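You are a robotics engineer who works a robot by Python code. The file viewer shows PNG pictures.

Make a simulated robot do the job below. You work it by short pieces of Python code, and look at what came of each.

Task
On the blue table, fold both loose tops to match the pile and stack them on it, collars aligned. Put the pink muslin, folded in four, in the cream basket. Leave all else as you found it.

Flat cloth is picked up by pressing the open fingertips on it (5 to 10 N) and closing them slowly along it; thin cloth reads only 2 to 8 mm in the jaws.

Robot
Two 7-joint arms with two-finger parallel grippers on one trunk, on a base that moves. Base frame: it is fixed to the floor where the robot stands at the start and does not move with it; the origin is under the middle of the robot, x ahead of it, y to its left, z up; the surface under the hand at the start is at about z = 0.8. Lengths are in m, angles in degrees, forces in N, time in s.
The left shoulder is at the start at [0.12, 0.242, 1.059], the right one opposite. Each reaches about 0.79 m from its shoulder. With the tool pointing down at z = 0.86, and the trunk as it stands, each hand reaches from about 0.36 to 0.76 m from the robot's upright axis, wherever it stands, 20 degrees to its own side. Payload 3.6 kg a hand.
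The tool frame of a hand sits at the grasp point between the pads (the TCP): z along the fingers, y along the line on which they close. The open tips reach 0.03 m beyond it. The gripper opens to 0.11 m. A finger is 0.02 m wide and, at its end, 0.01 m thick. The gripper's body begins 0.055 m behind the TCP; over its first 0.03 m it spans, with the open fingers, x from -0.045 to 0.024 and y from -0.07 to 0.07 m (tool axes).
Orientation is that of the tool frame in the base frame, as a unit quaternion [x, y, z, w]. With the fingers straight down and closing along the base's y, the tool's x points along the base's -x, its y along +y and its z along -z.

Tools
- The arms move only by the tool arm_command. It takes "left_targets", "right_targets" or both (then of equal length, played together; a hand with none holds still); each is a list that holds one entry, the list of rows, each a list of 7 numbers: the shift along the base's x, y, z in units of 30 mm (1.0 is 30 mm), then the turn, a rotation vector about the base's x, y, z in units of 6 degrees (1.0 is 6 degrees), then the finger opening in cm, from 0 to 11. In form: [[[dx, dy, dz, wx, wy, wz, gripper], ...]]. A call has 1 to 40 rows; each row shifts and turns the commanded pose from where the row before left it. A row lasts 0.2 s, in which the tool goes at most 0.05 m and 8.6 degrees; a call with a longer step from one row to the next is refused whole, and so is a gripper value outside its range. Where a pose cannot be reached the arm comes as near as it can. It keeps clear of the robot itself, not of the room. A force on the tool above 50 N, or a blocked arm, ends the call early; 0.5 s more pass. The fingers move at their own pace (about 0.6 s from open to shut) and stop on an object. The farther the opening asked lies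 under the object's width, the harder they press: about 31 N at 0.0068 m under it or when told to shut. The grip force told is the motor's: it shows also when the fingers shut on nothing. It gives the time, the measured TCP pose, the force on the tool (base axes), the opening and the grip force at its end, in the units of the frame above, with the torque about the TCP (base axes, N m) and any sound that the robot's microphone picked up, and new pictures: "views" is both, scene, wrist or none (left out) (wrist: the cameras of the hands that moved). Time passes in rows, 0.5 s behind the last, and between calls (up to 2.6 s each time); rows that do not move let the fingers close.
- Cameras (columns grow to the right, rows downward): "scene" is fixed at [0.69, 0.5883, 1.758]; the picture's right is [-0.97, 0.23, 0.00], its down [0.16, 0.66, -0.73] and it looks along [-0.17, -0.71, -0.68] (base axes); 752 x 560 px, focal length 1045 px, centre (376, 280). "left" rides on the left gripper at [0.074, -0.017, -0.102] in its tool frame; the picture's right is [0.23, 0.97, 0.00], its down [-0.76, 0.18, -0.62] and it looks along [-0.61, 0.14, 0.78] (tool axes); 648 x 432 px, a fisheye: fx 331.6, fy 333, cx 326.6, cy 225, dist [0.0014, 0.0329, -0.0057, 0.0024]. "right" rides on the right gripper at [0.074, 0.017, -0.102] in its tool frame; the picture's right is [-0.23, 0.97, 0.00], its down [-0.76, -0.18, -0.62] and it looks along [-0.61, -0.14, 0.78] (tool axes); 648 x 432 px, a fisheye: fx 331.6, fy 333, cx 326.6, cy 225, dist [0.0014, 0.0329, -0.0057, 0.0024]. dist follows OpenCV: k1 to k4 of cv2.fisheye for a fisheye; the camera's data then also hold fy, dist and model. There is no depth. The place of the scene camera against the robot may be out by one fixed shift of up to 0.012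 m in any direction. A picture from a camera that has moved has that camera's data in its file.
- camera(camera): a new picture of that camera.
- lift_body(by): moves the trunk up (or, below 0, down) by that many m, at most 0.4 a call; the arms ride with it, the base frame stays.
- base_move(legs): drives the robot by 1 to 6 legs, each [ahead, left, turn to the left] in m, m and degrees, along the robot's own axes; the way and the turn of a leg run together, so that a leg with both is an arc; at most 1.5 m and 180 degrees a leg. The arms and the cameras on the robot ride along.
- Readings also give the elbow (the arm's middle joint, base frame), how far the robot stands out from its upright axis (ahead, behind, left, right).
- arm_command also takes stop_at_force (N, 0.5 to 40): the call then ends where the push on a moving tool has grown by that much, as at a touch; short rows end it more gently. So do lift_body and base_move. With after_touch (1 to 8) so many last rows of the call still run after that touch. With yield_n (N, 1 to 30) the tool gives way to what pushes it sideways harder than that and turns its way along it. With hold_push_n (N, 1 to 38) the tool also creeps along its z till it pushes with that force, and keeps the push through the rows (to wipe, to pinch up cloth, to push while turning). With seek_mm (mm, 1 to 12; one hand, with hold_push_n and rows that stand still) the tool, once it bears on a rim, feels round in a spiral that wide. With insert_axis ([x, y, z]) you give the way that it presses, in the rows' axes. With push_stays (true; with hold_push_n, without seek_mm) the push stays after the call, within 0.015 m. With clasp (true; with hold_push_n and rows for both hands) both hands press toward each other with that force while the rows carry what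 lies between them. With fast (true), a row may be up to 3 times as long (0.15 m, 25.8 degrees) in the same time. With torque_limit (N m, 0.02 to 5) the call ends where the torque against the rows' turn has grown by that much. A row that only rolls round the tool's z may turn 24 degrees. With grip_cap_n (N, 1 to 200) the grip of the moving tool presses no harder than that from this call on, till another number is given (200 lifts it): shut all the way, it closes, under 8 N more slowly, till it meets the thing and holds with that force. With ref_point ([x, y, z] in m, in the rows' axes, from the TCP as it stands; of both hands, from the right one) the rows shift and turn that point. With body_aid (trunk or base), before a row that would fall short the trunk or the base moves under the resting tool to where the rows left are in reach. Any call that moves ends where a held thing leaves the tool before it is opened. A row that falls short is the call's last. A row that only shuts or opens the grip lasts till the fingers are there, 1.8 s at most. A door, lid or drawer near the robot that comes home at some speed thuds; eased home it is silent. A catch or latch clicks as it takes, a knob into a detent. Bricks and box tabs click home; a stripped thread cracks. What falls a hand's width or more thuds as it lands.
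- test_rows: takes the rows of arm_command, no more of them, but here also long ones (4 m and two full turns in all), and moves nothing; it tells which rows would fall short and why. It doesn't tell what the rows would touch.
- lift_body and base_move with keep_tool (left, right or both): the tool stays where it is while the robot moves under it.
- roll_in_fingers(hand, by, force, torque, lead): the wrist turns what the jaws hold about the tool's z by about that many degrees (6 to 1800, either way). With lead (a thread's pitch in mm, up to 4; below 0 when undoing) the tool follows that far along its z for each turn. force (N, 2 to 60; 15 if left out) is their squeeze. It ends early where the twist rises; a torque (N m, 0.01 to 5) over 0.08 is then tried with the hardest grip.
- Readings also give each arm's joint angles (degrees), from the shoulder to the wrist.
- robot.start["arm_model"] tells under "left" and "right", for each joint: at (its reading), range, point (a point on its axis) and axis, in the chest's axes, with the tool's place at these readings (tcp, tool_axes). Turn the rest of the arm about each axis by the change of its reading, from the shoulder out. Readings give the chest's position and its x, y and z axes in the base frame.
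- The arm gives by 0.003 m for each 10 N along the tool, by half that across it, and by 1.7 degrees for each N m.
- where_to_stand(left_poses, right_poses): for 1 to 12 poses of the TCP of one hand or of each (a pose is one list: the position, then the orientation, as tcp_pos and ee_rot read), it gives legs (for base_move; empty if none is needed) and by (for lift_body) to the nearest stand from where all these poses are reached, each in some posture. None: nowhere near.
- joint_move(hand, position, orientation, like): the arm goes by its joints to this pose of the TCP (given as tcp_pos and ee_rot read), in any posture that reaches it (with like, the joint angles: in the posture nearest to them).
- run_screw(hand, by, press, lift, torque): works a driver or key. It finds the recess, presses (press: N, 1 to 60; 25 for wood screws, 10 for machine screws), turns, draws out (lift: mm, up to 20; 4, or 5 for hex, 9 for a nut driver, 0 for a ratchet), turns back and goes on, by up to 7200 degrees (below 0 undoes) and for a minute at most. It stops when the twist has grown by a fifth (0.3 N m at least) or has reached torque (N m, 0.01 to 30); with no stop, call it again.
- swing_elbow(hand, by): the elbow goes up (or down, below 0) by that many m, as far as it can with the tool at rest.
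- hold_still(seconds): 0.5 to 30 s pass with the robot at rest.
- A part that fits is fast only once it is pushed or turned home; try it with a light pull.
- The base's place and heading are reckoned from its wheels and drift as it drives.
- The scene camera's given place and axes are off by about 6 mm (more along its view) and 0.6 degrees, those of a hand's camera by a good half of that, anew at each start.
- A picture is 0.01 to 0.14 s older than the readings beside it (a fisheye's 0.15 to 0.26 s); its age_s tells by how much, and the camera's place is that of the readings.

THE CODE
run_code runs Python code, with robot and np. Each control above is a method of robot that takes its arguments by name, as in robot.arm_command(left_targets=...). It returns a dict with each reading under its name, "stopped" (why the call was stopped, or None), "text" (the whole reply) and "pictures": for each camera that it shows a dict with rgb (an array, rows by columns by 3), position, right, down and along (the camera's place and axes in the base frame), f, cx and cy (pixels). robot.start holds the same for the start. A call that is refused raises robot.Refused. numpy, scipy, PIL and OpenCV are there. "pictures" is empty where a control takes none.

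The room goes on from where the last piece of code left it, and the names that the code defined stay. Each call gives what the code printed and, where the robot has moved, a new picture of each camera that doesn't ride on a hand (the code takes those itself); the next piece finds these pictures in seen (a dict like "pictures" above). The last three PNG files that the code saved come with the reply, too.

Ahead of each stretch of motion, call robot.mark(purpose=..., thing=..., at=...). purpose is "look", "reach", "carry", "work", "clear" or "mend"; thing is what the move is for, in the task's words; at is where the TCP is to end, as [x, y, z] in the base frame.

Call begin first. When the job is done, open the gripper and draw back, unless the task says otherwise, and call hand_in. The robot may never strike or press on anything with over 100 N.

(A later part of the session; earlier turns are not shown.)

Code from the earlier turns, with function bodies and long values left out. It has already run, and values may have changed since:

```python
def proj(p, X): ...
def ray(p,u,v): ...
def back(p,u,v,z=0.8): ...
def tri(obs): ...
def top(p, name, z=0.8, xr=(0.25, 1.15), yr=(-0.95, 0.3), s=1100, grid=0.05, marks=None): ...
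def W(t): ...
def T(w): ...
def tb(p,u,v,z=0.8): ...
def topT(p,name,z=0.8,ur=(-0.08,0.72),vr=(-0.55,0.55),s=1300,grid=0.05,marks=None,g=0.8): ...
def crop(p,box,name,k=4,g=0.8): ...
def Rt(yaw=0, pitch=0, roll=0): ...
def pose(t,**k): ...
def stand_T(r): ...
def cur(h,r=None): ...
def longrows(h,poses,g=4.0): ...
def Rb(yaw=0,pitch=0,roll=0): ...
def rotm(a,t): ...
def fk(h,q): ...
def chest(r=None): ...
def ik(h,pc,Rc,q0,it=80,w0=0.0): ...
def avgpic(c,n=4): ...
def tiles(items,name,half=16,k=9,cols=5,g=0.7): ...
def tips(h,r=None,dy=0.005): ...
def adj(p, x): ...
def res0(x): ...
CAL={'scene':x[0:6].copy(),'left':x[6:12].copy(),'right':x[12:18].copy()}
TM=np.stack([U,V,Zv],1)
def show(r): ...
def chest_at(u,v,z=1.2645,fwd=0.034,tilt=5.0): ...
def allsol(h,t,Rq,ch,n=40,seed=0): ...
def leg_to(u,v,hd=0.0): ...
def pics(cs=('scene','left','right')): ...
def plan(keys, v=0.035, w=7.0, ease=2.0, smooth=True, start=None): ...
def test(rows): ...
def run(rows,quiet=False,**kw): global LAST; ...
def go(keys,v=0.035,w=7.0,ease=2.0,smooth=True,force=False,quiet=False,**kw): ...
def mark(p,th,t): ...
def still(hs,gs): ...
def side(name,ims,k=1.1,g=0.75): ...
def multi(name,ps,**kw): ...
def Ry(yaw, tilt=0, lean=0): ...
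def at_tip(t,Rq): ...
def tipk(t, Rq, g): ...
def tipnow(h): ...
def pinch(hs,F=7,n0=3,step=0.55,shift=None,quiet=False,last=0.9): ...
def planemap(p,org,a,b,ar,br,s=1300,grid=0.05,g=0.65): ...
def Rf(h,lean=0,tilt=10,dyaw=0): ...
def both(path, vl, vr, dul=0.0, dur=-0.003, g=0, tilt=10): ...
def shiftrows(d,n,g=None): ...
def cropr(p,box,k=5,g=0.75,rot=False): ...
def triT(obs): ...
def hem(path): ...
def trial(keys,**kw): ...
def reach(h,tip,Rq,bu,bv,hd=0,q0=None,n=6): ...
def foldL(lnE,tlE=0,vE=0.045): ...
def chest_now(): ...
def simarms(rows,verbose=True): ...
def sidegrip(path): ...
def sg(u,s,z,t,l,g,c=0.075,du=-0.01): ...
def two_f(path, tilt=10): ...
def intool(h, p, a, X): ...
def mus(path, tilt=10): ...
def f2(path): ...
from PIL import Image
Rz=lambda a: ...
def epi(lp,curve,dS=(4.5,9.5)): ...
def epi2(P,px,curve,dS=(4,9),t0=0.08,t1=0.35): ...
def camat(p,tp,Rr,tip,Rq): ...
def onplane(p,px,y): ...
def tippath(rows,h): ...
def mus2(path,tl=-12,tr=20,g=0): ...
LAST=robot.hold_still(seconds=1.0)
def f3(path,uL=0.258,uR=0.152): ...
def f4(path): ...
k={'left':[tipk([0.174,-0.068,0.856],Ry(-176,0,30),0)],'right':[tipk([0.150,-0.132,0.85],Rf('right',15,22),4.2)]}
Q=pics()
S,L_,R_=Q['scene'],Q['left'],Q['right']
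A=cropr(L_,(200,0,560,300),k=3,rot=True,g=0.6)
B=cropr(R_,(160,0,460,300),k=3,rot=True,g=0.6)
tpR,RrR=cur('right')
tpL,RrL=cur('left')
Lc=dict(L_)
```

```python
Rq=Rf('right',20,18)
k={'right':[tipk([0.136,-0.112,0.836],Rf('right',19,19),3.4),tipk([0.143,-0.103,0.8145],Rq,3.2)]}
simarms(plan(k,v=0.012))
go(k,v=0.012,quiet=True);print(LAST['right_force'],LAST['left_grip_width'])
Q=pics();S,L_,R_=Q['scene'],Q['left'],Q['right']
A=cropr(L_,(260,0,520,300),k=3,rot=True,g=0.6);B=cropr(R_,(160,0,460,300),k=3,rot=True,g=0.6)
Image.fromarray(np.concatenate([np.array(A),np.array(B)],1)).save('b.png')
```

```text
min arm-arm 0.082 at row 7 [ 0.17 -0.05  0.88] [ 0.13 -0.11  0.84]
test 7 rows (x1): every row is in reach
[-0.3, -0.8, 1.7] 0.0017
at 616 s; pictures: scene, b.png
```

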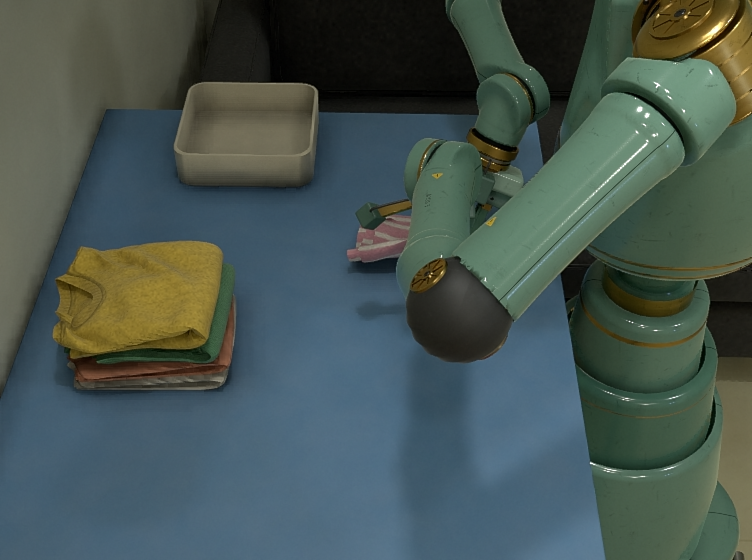

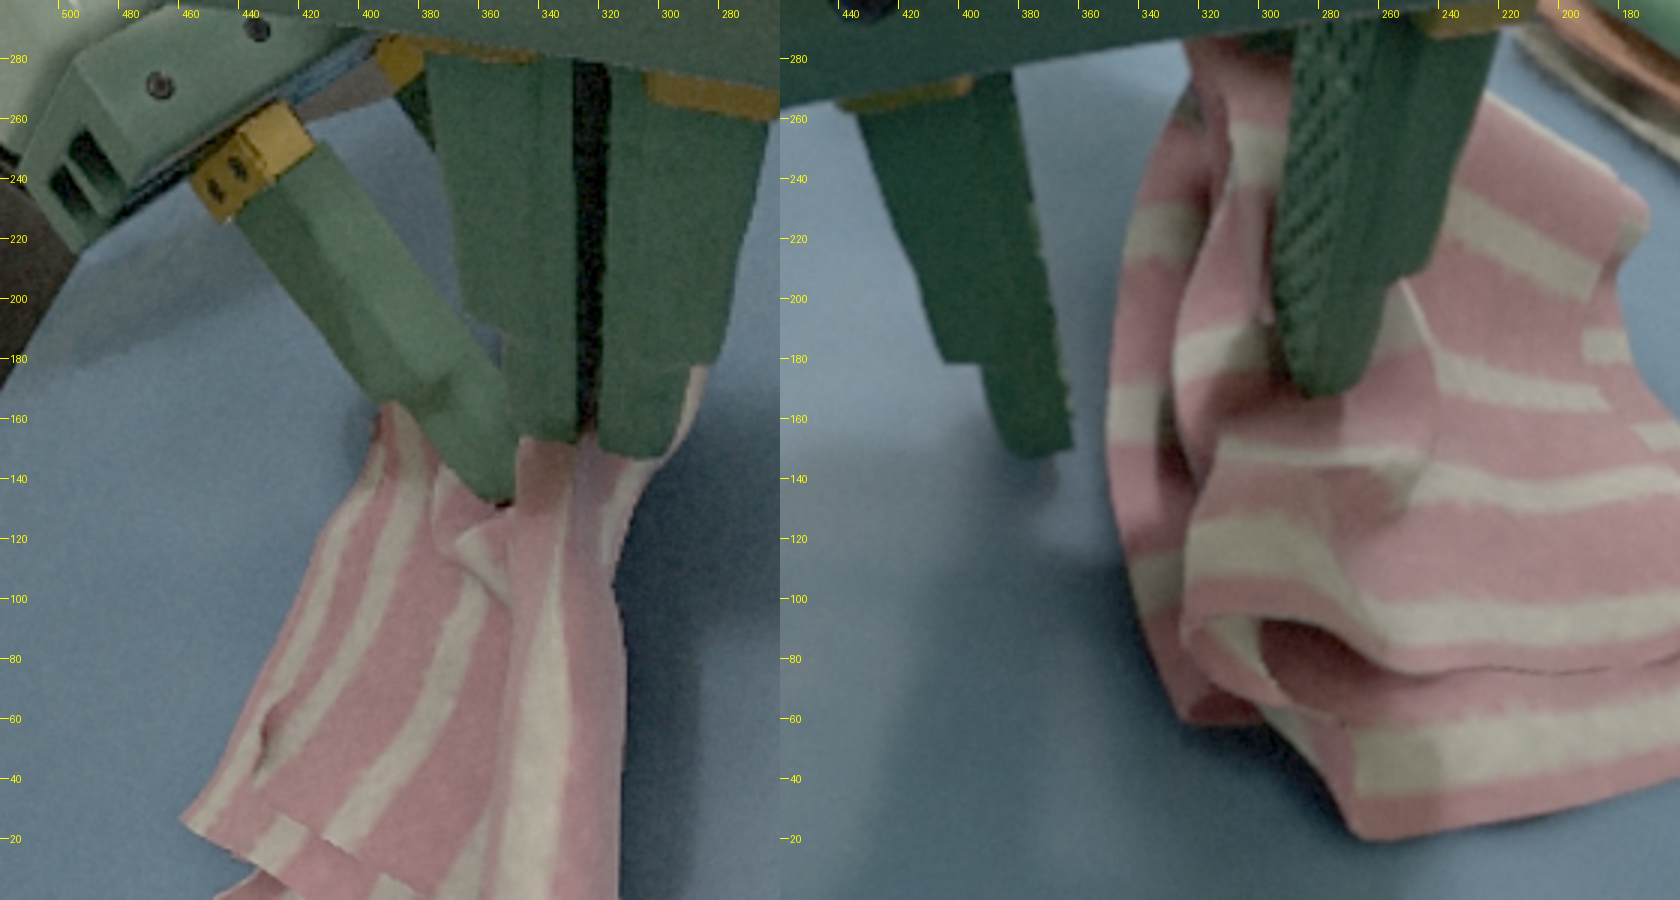

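```python
k={'right':[tipk([0.146,-0.100,0.8128],Rf('right',18,18),3.2)],'left':[tipk([0.174,-0.068,0.868],Ry(-176,0,34),0)]}
go(k,v=0.01,quiet=True);print(LAST['right_force'],LAST['left_grip_width'])
Q=pics(('right',));A=cropr(Q['right'],(160,0,460,300),k=3,rot=True,g=0.6)
r=pinch(['right'],F=4,n0=1,quiet=True)
Q=pics();S,L_,R_=Q['scene'],Q['left'],Q['right']
B=cropr(R_,(160,0,460,300),k=3,rot=True,g=0.6)
Image.fromarray(np.concatenate([np.array(A),np.array(B)],1)).save('b.png')
print(r['left_grip_width'])
```

```text
test 4 rows (x1): every row is in reach
[-0.1, -0.5, 1.7] 0.0017
{'right': (0.0023, 22.0, array([ 0.1483, -0.0989,  0.8106]))}
0.0017
at 621 s; pictures: scene, b.png
```

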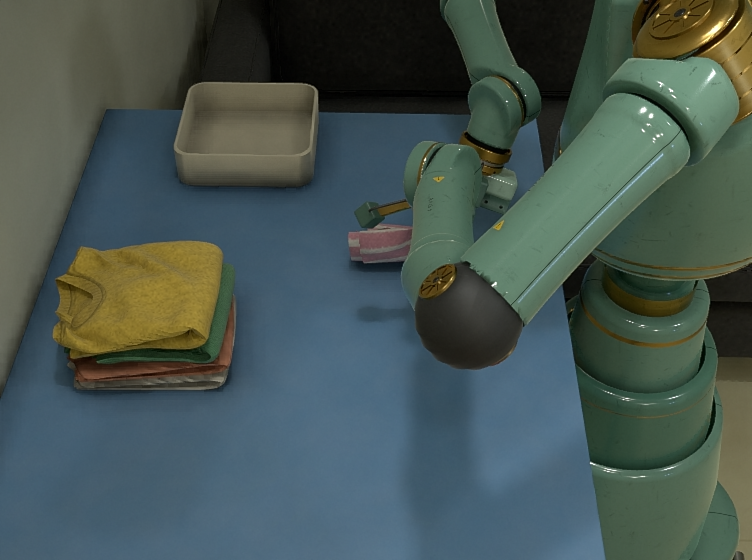

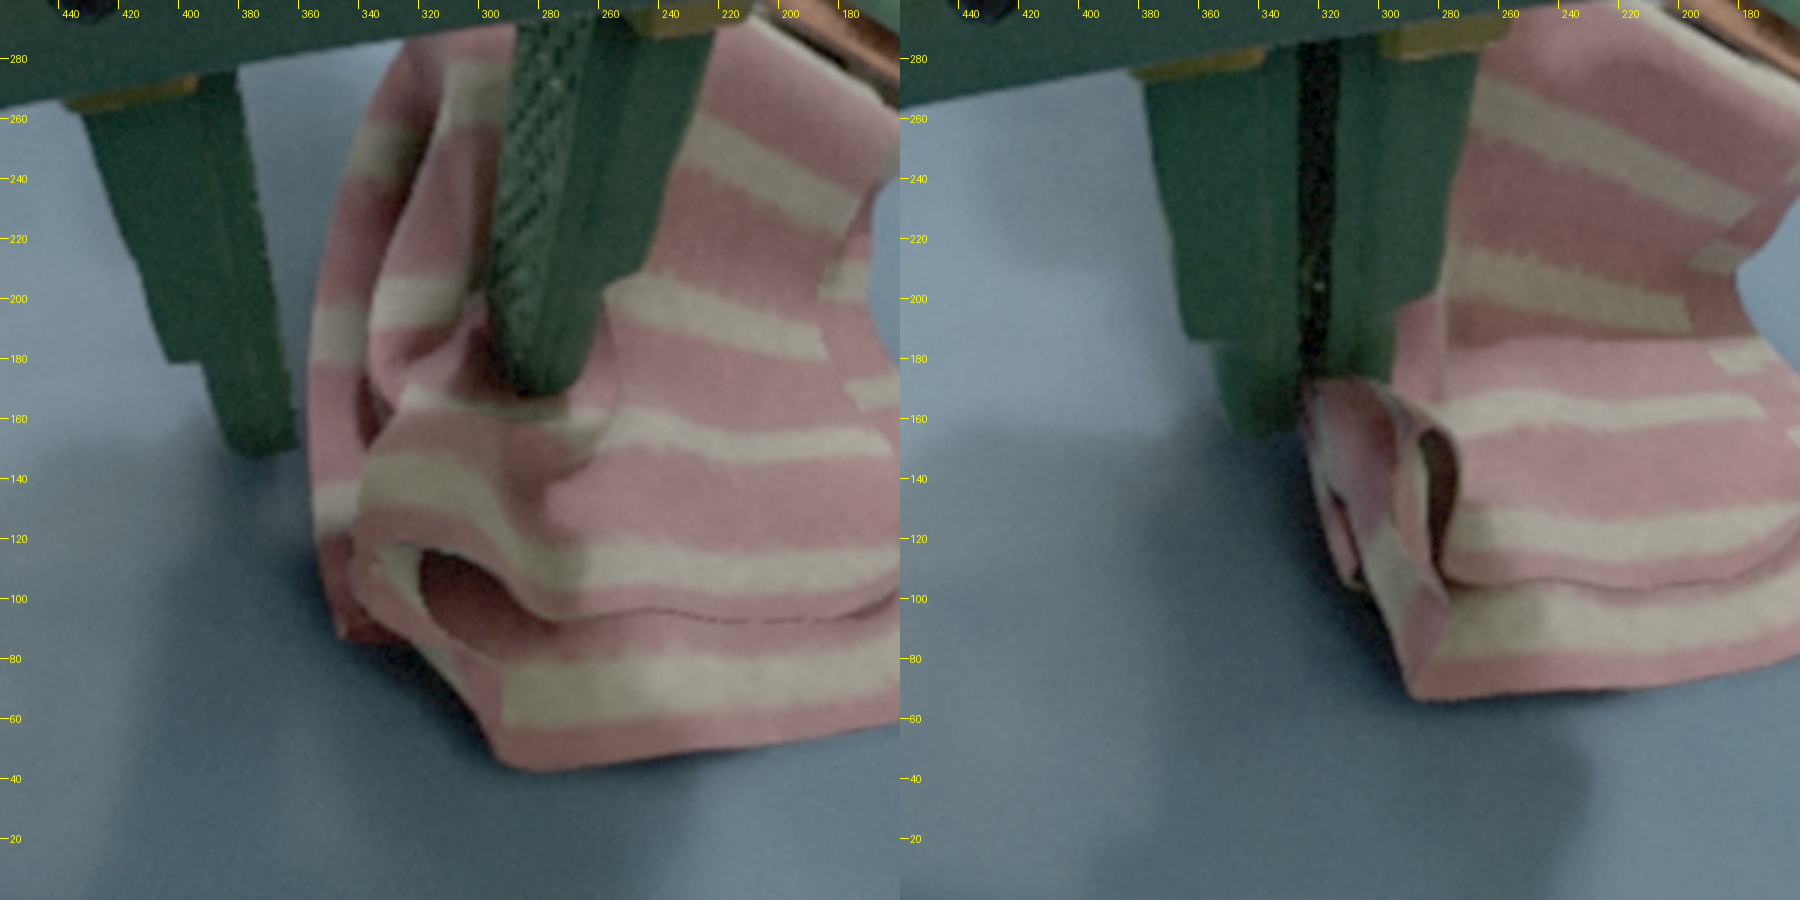

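```python
mark('carry','pink muslin',[0.49,-0.332,0.82])
k={'right':[tipk([0.156,-0.122,0.845],Rf('right',15,14),0),tipk([0.166,-0.132,0.875],Rf('right',12,8),0)],
   'left':[tipk([0.177,-0.068,0.872],Ry(-176,0,36),0),tipk([0.182,-0.069,0.88],Ry(-176,0,38),0)]}
simarms(plan(k,v=0.015))
go(k,v=0.015,quiet=True);print(LAST['right_grip_width'],LAST['left_grip_width'])
Q=pics();S,L_,R_=Q['scene'],Q['left'],Q['right']
A=cropr(L_,(240,0,520,300),k=3,rot=True,g=0.6);B=cropr(R_,(160,0,460,300),k=3,rot=True,g=0.6)
Image.fromarray(np.concatenate([np.array(A),np.array(B)],1)).save('b.png')
```

```text
min arm-arm 0.083 at row 1 [ 0.17 -0.05  0.89] [ 0.13 -0.12  0.86]
test 8 rows (x1): every row is in reach
0.0023 0.0017
at 623 s; pictures: scene, b.png
```

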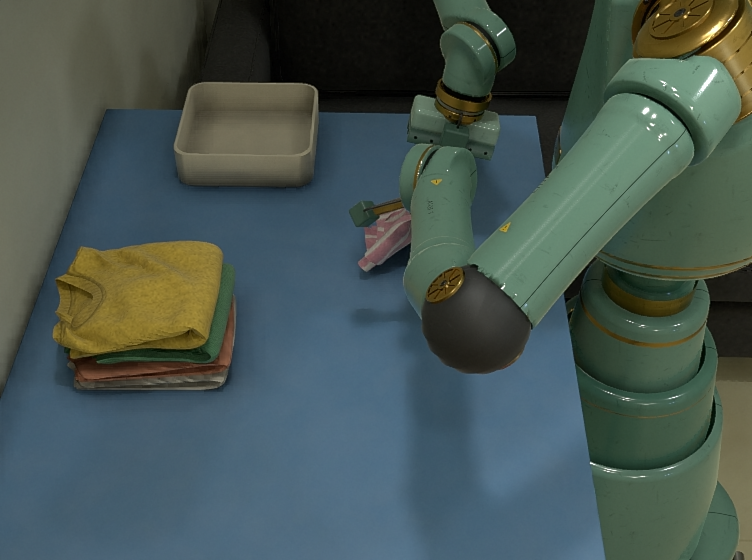

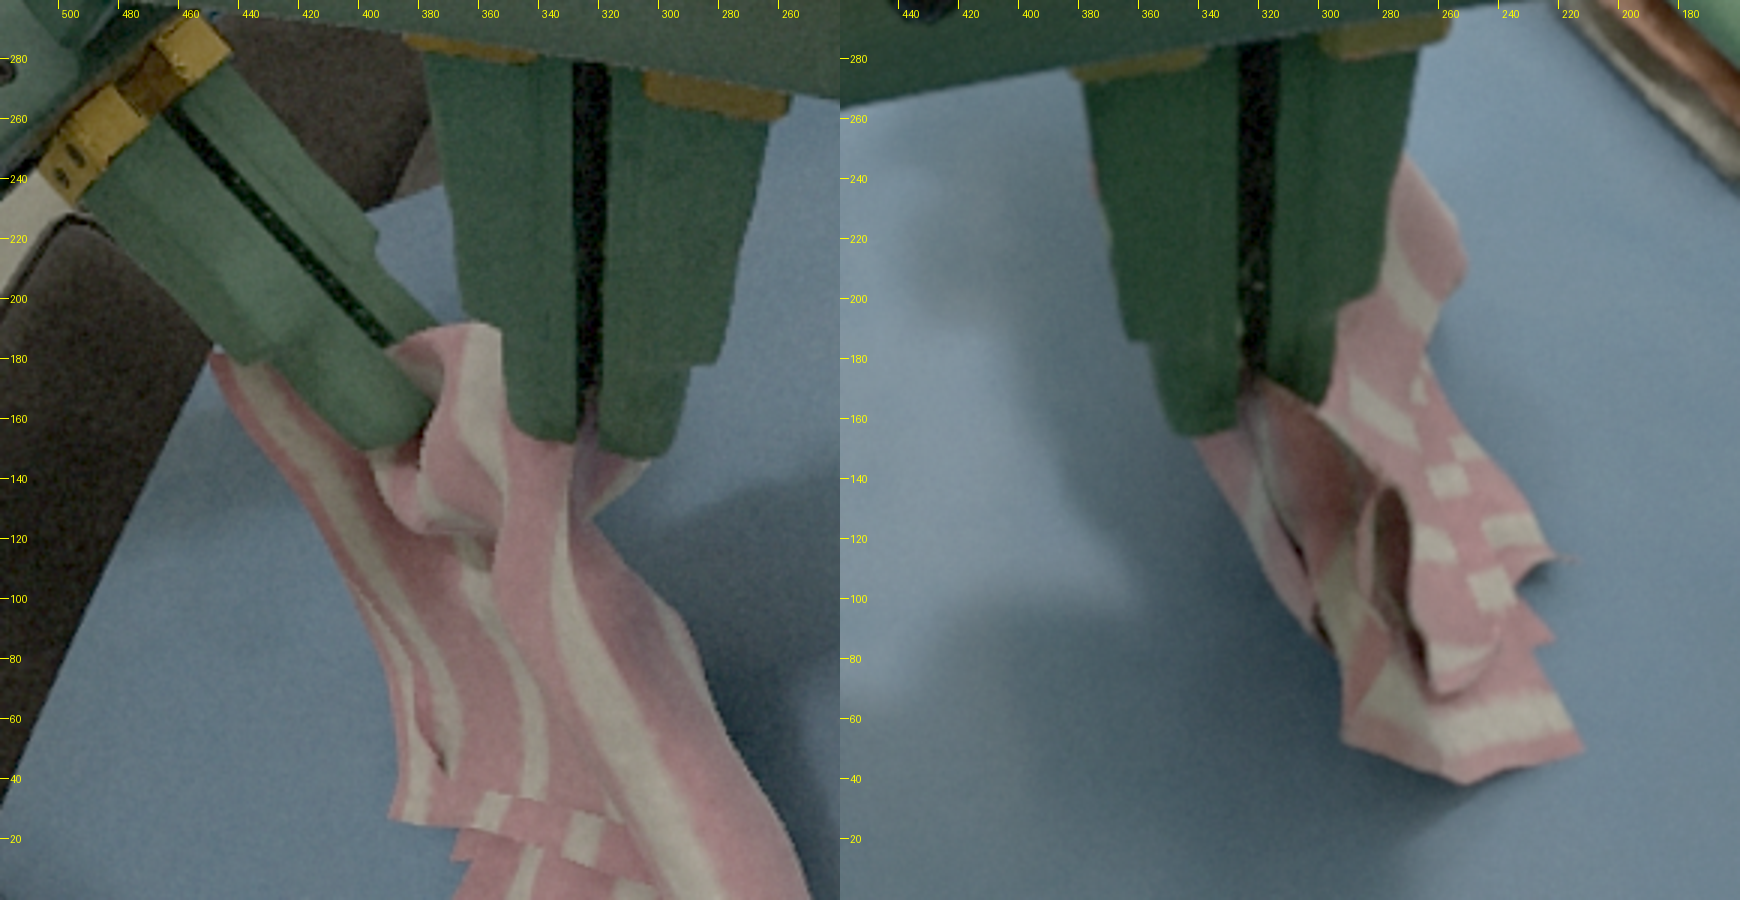

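```python
tpR,RrR=cur('right')
R0=camat(R_,tpR,RrR,[0.1483,-0.0989,0.8106],Rf('right',18,18))
X=tb(R0,307,105,0.808);print(X,proj(R_,W(X)).round(0))
print('in tool then',np.round(Rf('right',18,18).inv().apply(W(X)-W(at_tip([0.1483,-0.0989,0.8106],Rf('right',18,18)))),3))
for z in (0.805,0.82,0.835,0.85,0.86):
    X=tb(R_,300,87,z);print(z,X,'to right tips',np.linalg.norm(X-tipnow('right')).round(3),'to corner',np.linalg.norm(X-tipnow('left')+[0.009,0.002,0]).round(3),proj(L_,W(X+[0.009,0.002,0])).round(0))
Q2={c:adj(avgpic(c,5),CAL[c]) for c in ('scene','left','right')}
cropr(Q2['right'],(250,40,370,200),k=7,rot=True,g=0.55).save('b.png')
cropr(Q2['left'],(290,60,470,210),k=6,rot=True,g=0.55).save('a.png')
```

```text
[ 0.1438 -0.1388  0.808 ] [378.  93.]
in tool then [0.039 0.001 0.019]
0.805 [ 0.1899 -0.1487  0.805 ] to right tips 0.075 to corner 0.109 [343.  89.]
0.82 [ 0.1842 -0.1551  0.82  ] to right tips 0.061 to corner 0.104 [360. 105.]
0.835 [ 0.1786 -0.1615  0.835 ] to right tips 0.05 to corner 0.101 [378. 121.]
0.85 [ 0.1729 -0.1678  0.85  ] to right tips 0.043 to corner 0.101 [396. 137.]
0.86 [ 0.1691 -0.1721  0.86  ] to right tips 0.042 to corner 0.102 [407. 149.]
at 623 s; pictures: b.png, a.png
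```

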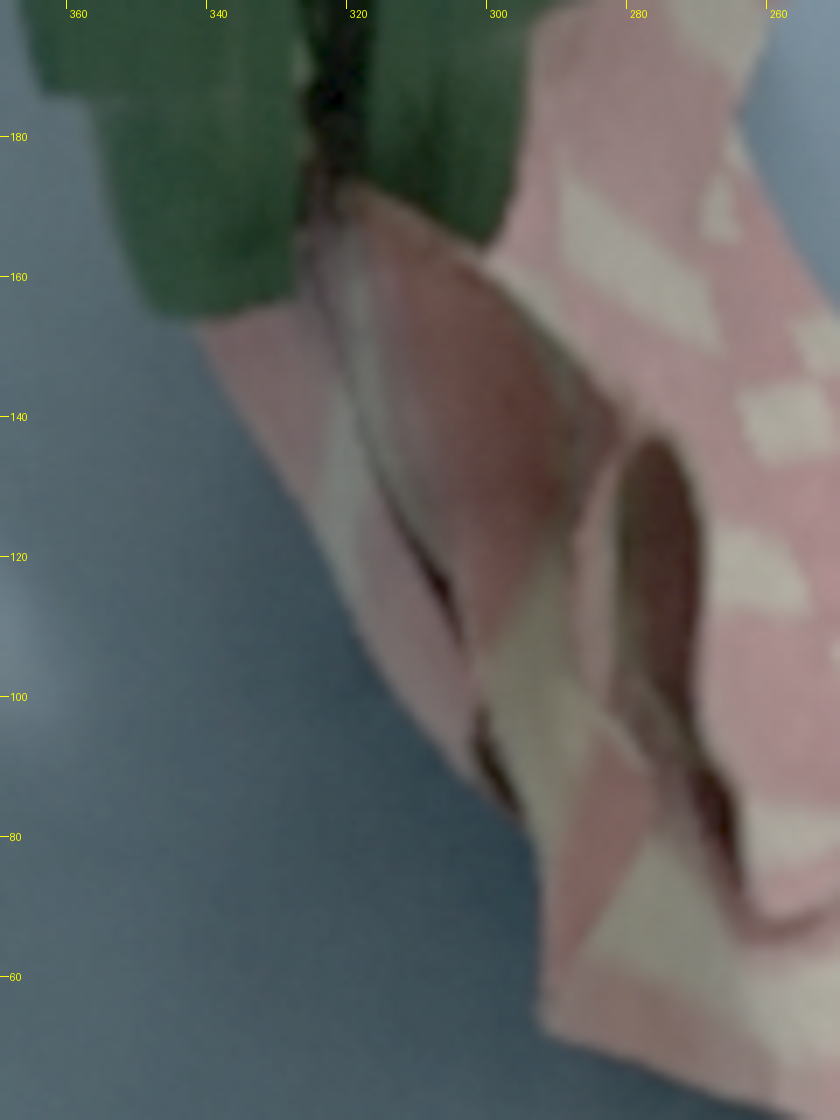

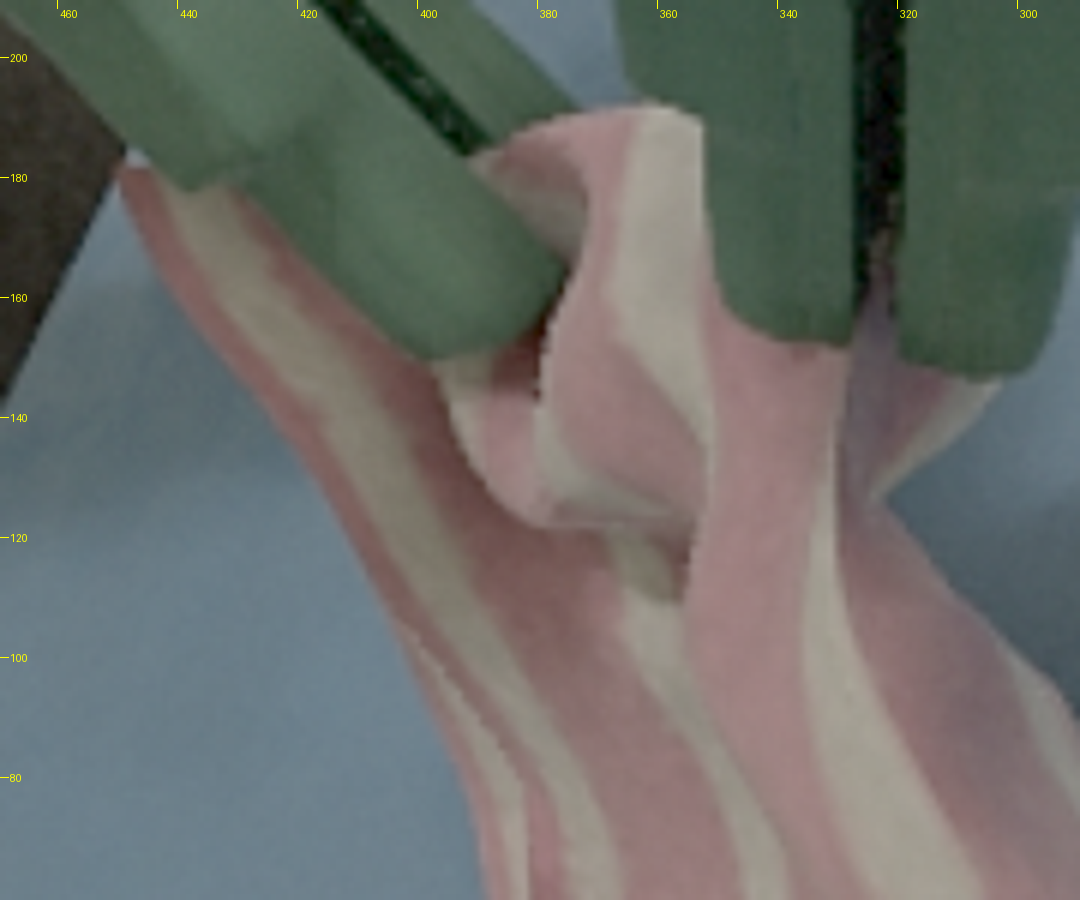

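```python
k={'right':[tipk([0.195,-0.134,0.925],Rf('right',8,8),0),tipk([0.235,-0.136,0.955],Rf('right',5,8),0)],
   'left':[tipk([0.208,-0.070,0.93],Ry(-176,0,38),0),tipk([0.245,-0.072,0.96],Ry(-176,0,38),0)]}
simarms(plan(k,v=0.018))
go(k,v=0.018,quiet=True);print(LAST['right_grip_width'],LAST['left_grip_width'])
Q=pics();S,L_,R_=Q['scene'],Q['left'],Q['right']
A=cropr(L_,(200,0,500,300),k=3,rot=True,g=0.6);B=cropr(R_,(200,0,460,300),k=3,rot=True,g=0.6)
Image.fromarray(np.concatenate([np.array(A),np.array(B)],1)).save('b.png')
cropr(S,(310,130,450,290),k=6).save('a.png')
```

```text
min arm-arm 0.087 at row 9 [ 0.24 -0.05  0.98] [ 0.23 -0.14  0.98]
test 9 rows (x1): every row is in reach
0.0023 0.0017
at 626 s; pictures: scene, b.png, a.png
```

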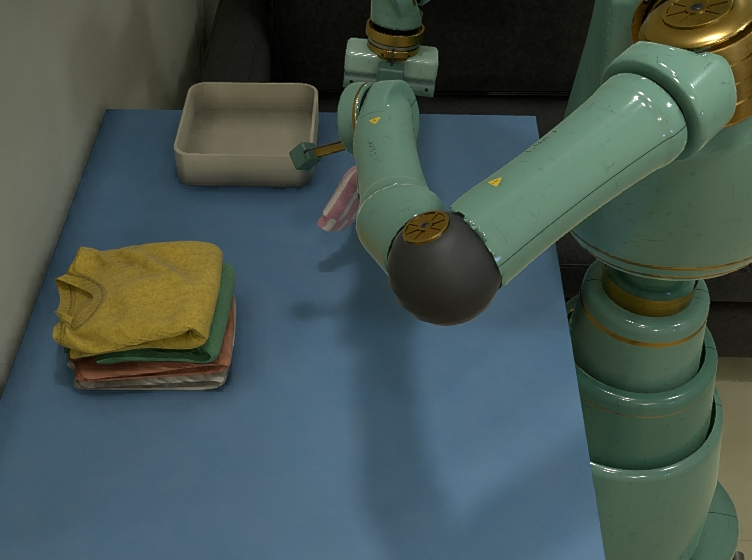

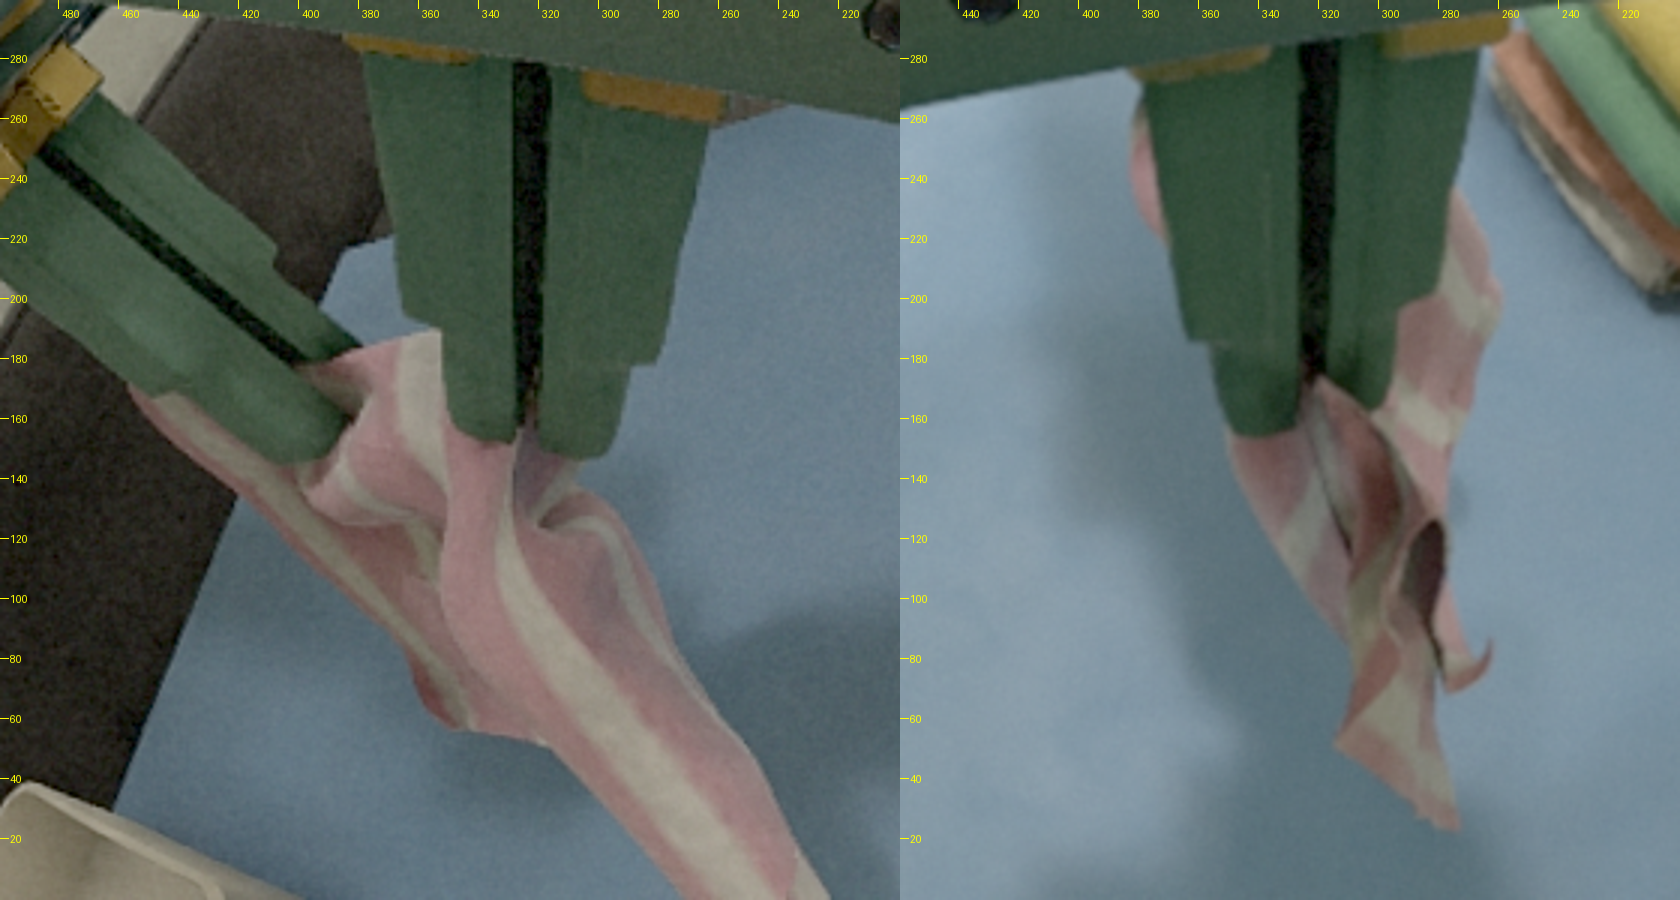

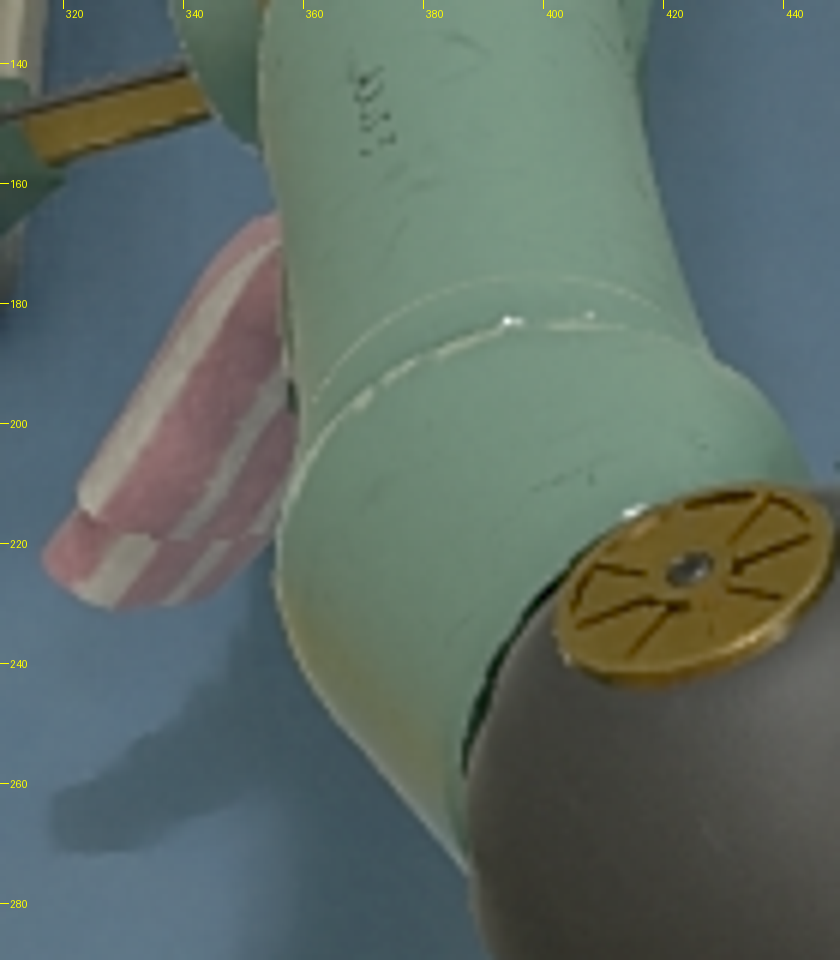

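```python
Rprev=R_;Lprev=L_
mark('mend','pink muslin',[0.232,-0.11,0.915])
k={'right':[tipk([0.234,-0.124,0.93],Rf('right',5,32),0)]}
go(k,v=0.012,w=5,quiet=True);print(LAST['right_grip_width'],LAST['left_grip_width'])
Q=pics();S,L_,R_=Q['scene'],Q['left'],Q['right']
A=cropr(L_,(200,0,500,300),k=3,rot=True,g=0.6);B=cropr(R_,(200,0,460,300),k=3,rot=True,g=0.6)
Image.fromarray(np.concatenate([np.array(A),np.array(B)],1)).save('b.png')
```

```text
test 7 rows (x1): every row is in reach
0.0023 0.0017
at 628 s; pictures: scene, b.png
```

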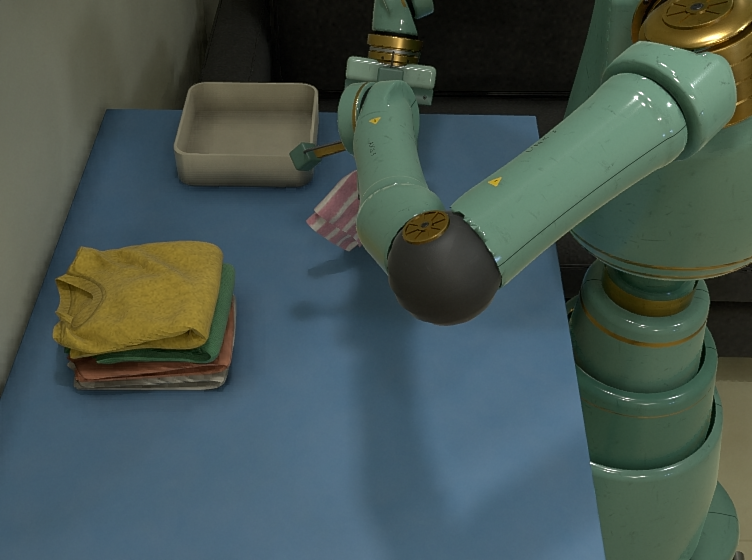

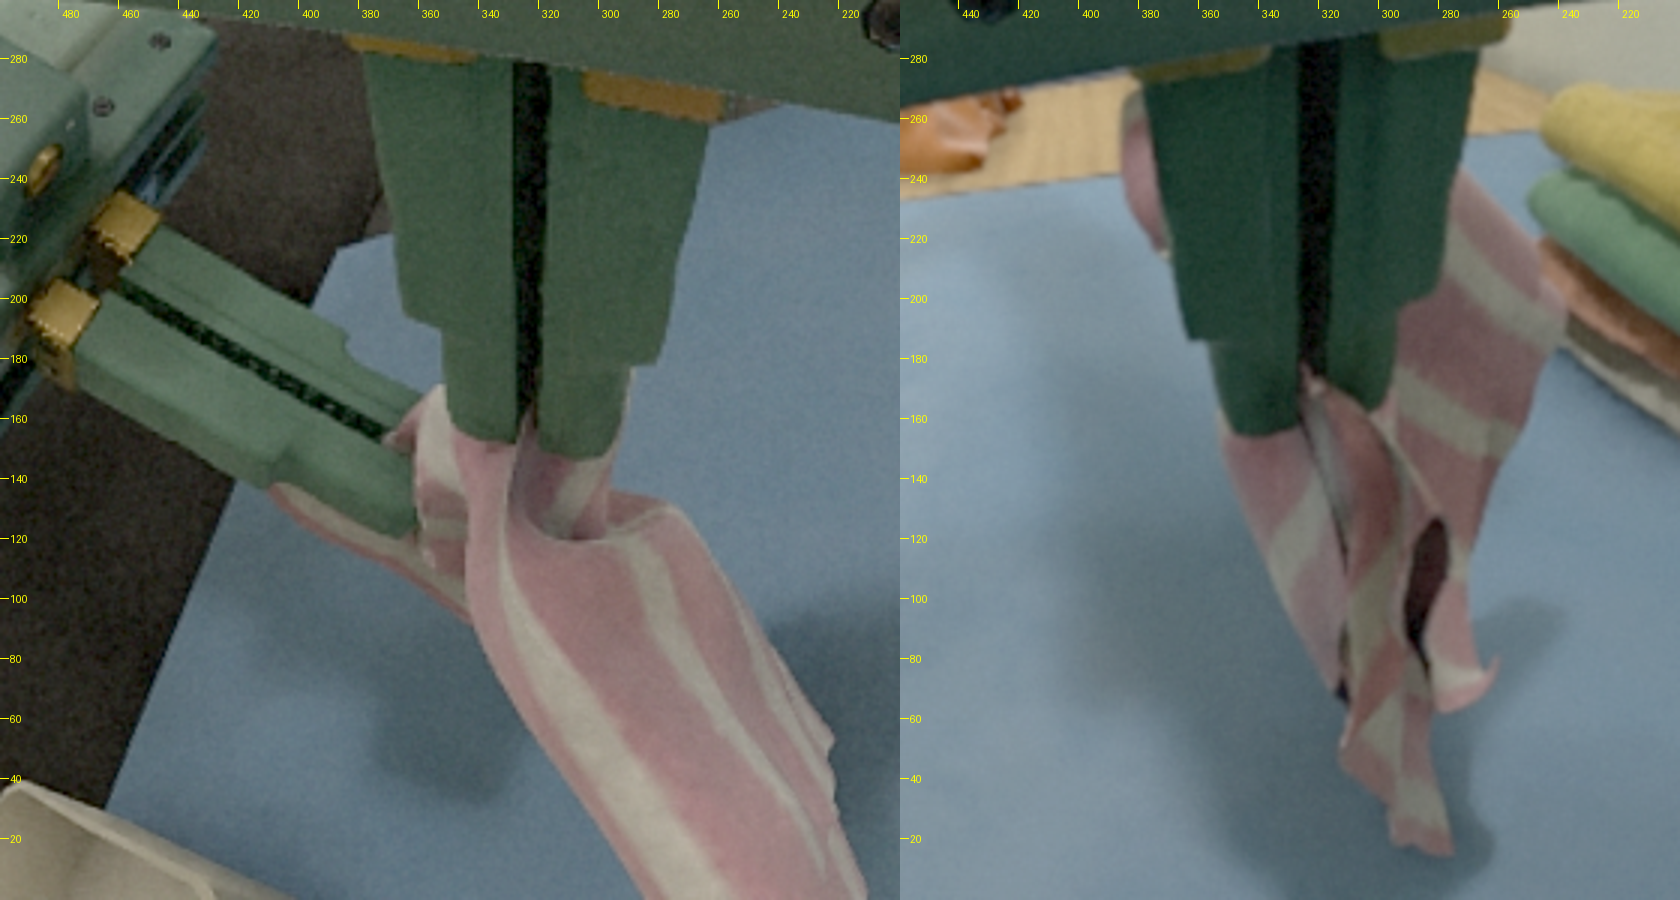

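```python
tpR,RrR=cur('right')
for nm,a,b in (('end',(311,88),(314,66)),('low1',(334,116),(337,108)),('low3',(372,216),(372,214)),('low4',(381,262),(382,266))):
    X,r=triT([(Rprev,*a),(R_,*b)]);print(nm,X,np.round(r,1).tolist(),'tool',np.round(RrR.inv().apply(W(X)-tpR),3))
print(T(Rprev['position']),T(R_['position']))
for px in ((314,66),(337,108),(353,160),(372,214),(386,245)):
    d=ray(R_,*px);d/=np.linalg.norm(d);o=np.asarray(R_['position'])
    print(px,[np.round(RrR.inv().apply(o+t*d-tpR),3).tolist() for t in (0.15,0.165,0.18,0.195)])
print('left tip in tool',np.round(RrR.inv().apply(W(tipnow('left')-[0.009,0.002,0])-tpR),3))
Q2={c:adj(avgpic(c,5),CAL[c]) for c in ('scene','right')}
cropr(Q2['right'],(230,10,400,280),k=4,rot=True,g=0.55).save('b.png')
cropr(Q2['scene'],(295,150,385,270),k=8).save('a.png')
```

```text
end [ 0.2389 -0.148   0.8818] [[8.0, -1.7], [-10.1, 2.9]] tool [ 0.045 -0.001  0.059]
low1 [ 0.2294 -0.1348  0.8994] [[4.4, -0.7], [-5.4, 1.2]] tool [0.025 0.008 0.05 ]
low3 [ 0.2193 -0.085   0.9359] [[-0.8, 0.1], [0.9, -0.1]] tool [-0.037  0.017  0.045]
low4 [ 0.2167 -0.0766  0.9639] [[-1.3, 0.1], [1.3, -0.1]] tool [-0.059  0.018  0.025]
[ 0.2055 -0.2284  1.0721] [ 0.2058 -0.2576  1.0004]
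(314, 66) [[0.048, 0.005, 0.045], [0.045, 0.004, 0.06], [0.042, 0.003, 0.075], [0.039, 0.002, 0.089]]
(337, 108) [[0.028, 0.011, 0.04], [0.023, 0.01, 0.055], [0.018, 0.01, 0.069], [0.014, 0.009, 0.083]]
(353, 160) [[0.006, 0.013, 0.031], [-0.001, 0.013, 0.044], [-0.008, 0.012, 0.057], [-0.015, 0.012, 0.071]]
(372, 214) [[-0.016, 0.017, 0.017], [-0.025, 0.017, 0.029], [-0.034, 0.017, 0.041], [-0.043, 0.017, 0.053]]
(386, 245) [[-0.027, 0.021, 0.007], [-0.037, 0.021, 0.018], [-0.047, 0.022, 0.029], [-0.058, 0.022, 0.04]]
left tip in tool [-0.059 -0.001  0.032]
at 628 s; pictures: b.png, a.png
```

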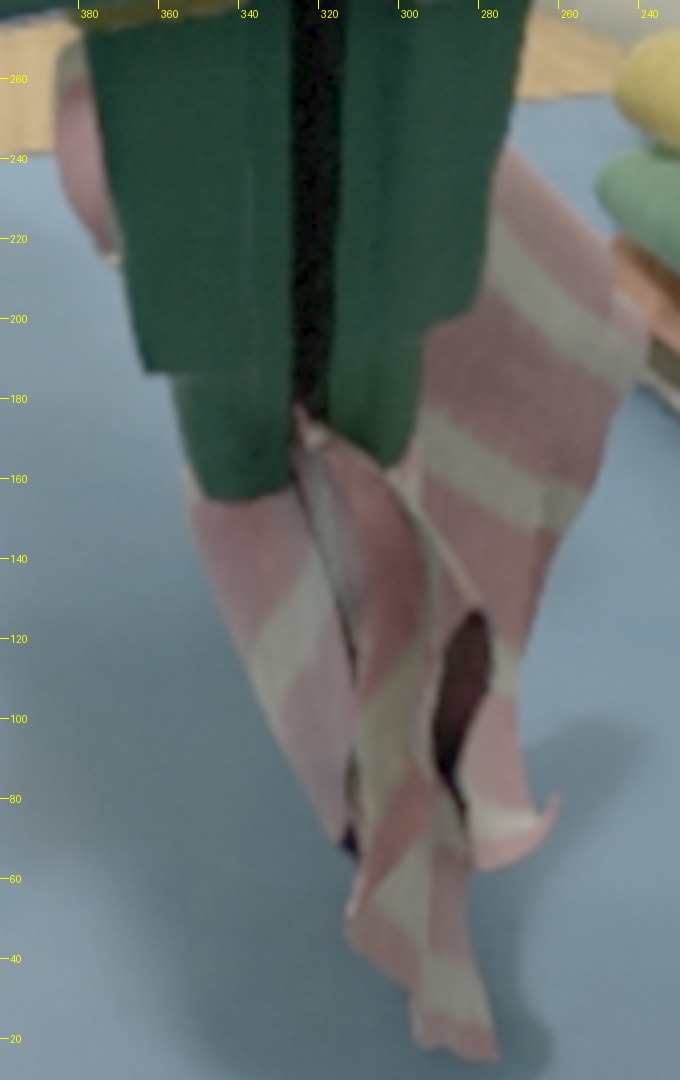

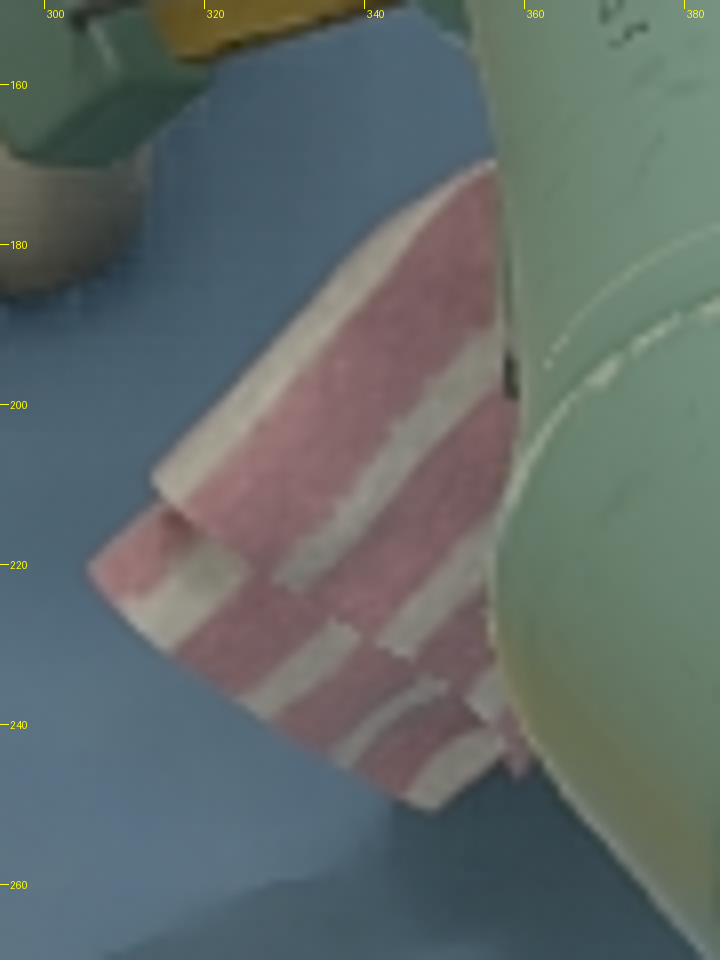

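```python
F=T(tpR+RrR.apply([-0.006,0.009,0.043]));print(F)
Rq=Rf('right',24,34);zt=TM.T@Rq.apply([0,0,1]);yt=TM.T@Rq.apply([0,1,0])
t0=tipnow('right');y0=TM.T@RrR.apply([0,1,0])
pre=F-0.010*zt-0.005*yt;print(pre)
k={'right':[tipk(t0+0.004*y0,Rf('right',8,32),2.2),tipk(pre,Rq,3.6)]}
go(k,v=0.01,w=5,quiet=True);LAST=robot.hold_still(seconds=0.6);print(LAST['left_grip_width'])
Q=pics();S,L_,R_=Q['scene'],Q['left'],Q['right']
A=cropr(L_,(200,0,500,300),k=3,rot=True,g=0.6);B=cropr(R_,(200,0,460,300),k=3,rot=True,g=0.6)
Image.fromarray(np.concatenate([np.array(A),np.array(B)],1)).save('b.png')
```

```text
[ 0.2275 -0.1126  0.9217]
[ 0.228  -0.1189  0.9309]
test 6 rows (x1): every row is in reach
0.0017
at 630 s; pictures: scene, b.png
```

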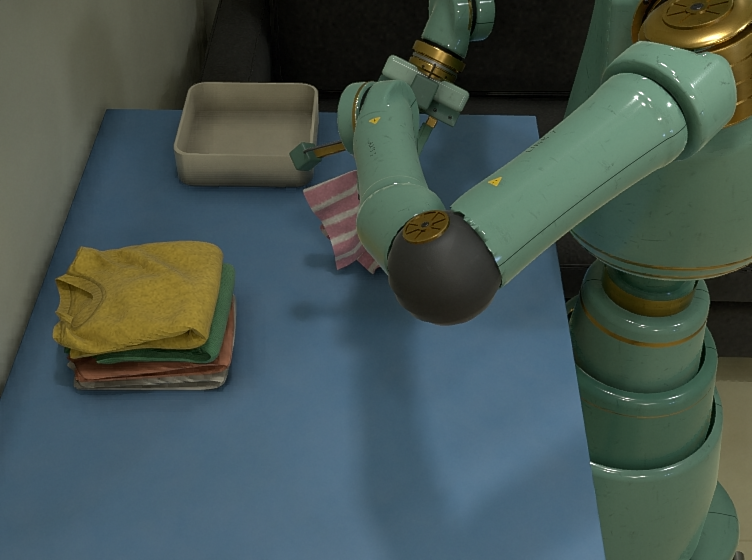

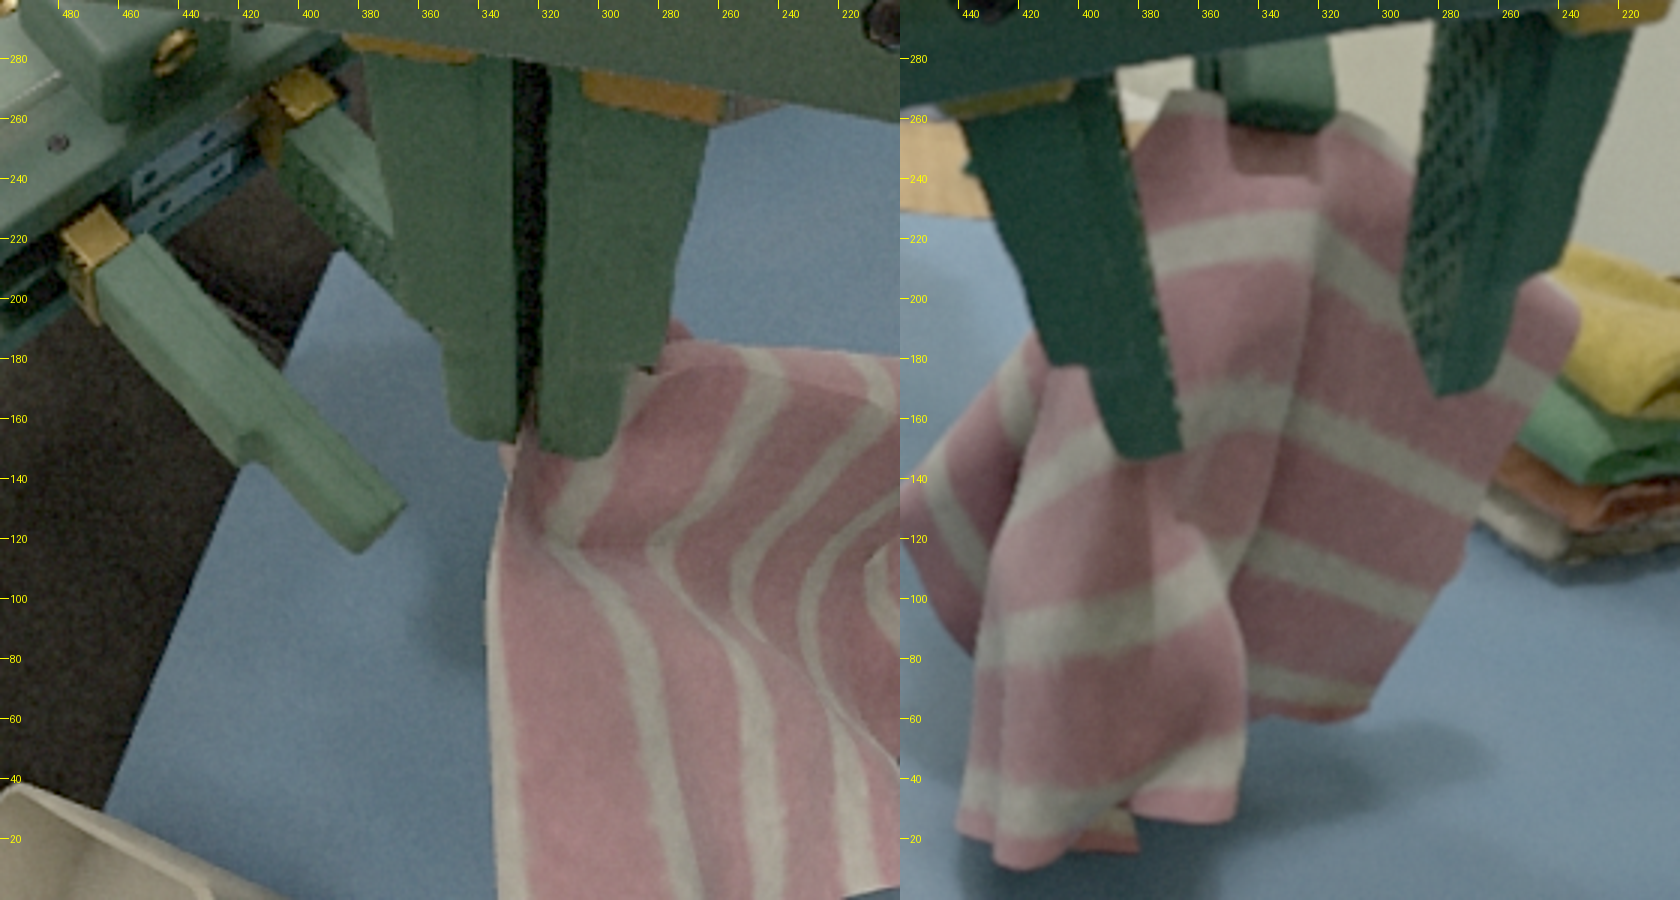

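```python
LAST=robot.hold_still(seconds=2.0);print(LAST['left_grip_width'])
Q={c:adj(avgpic(c,3),CAL[c]) for c in ('scene','left','right')};S,L_,R_=Q['scene'],Q['left'],Q['right']
cropr(L_,(60,0,480,300),k=3,rot=True,g=0.6).save('a.png')
cropr(R_,(180,0,540,300),k=3,rot=True,g=0.6).save('b.png')
cropr(S,(280,150,420,300),k=6).save('c.png')
```

```text
0.0017
at 632 s; pictures: scene, a.png, b.png, c.png
```

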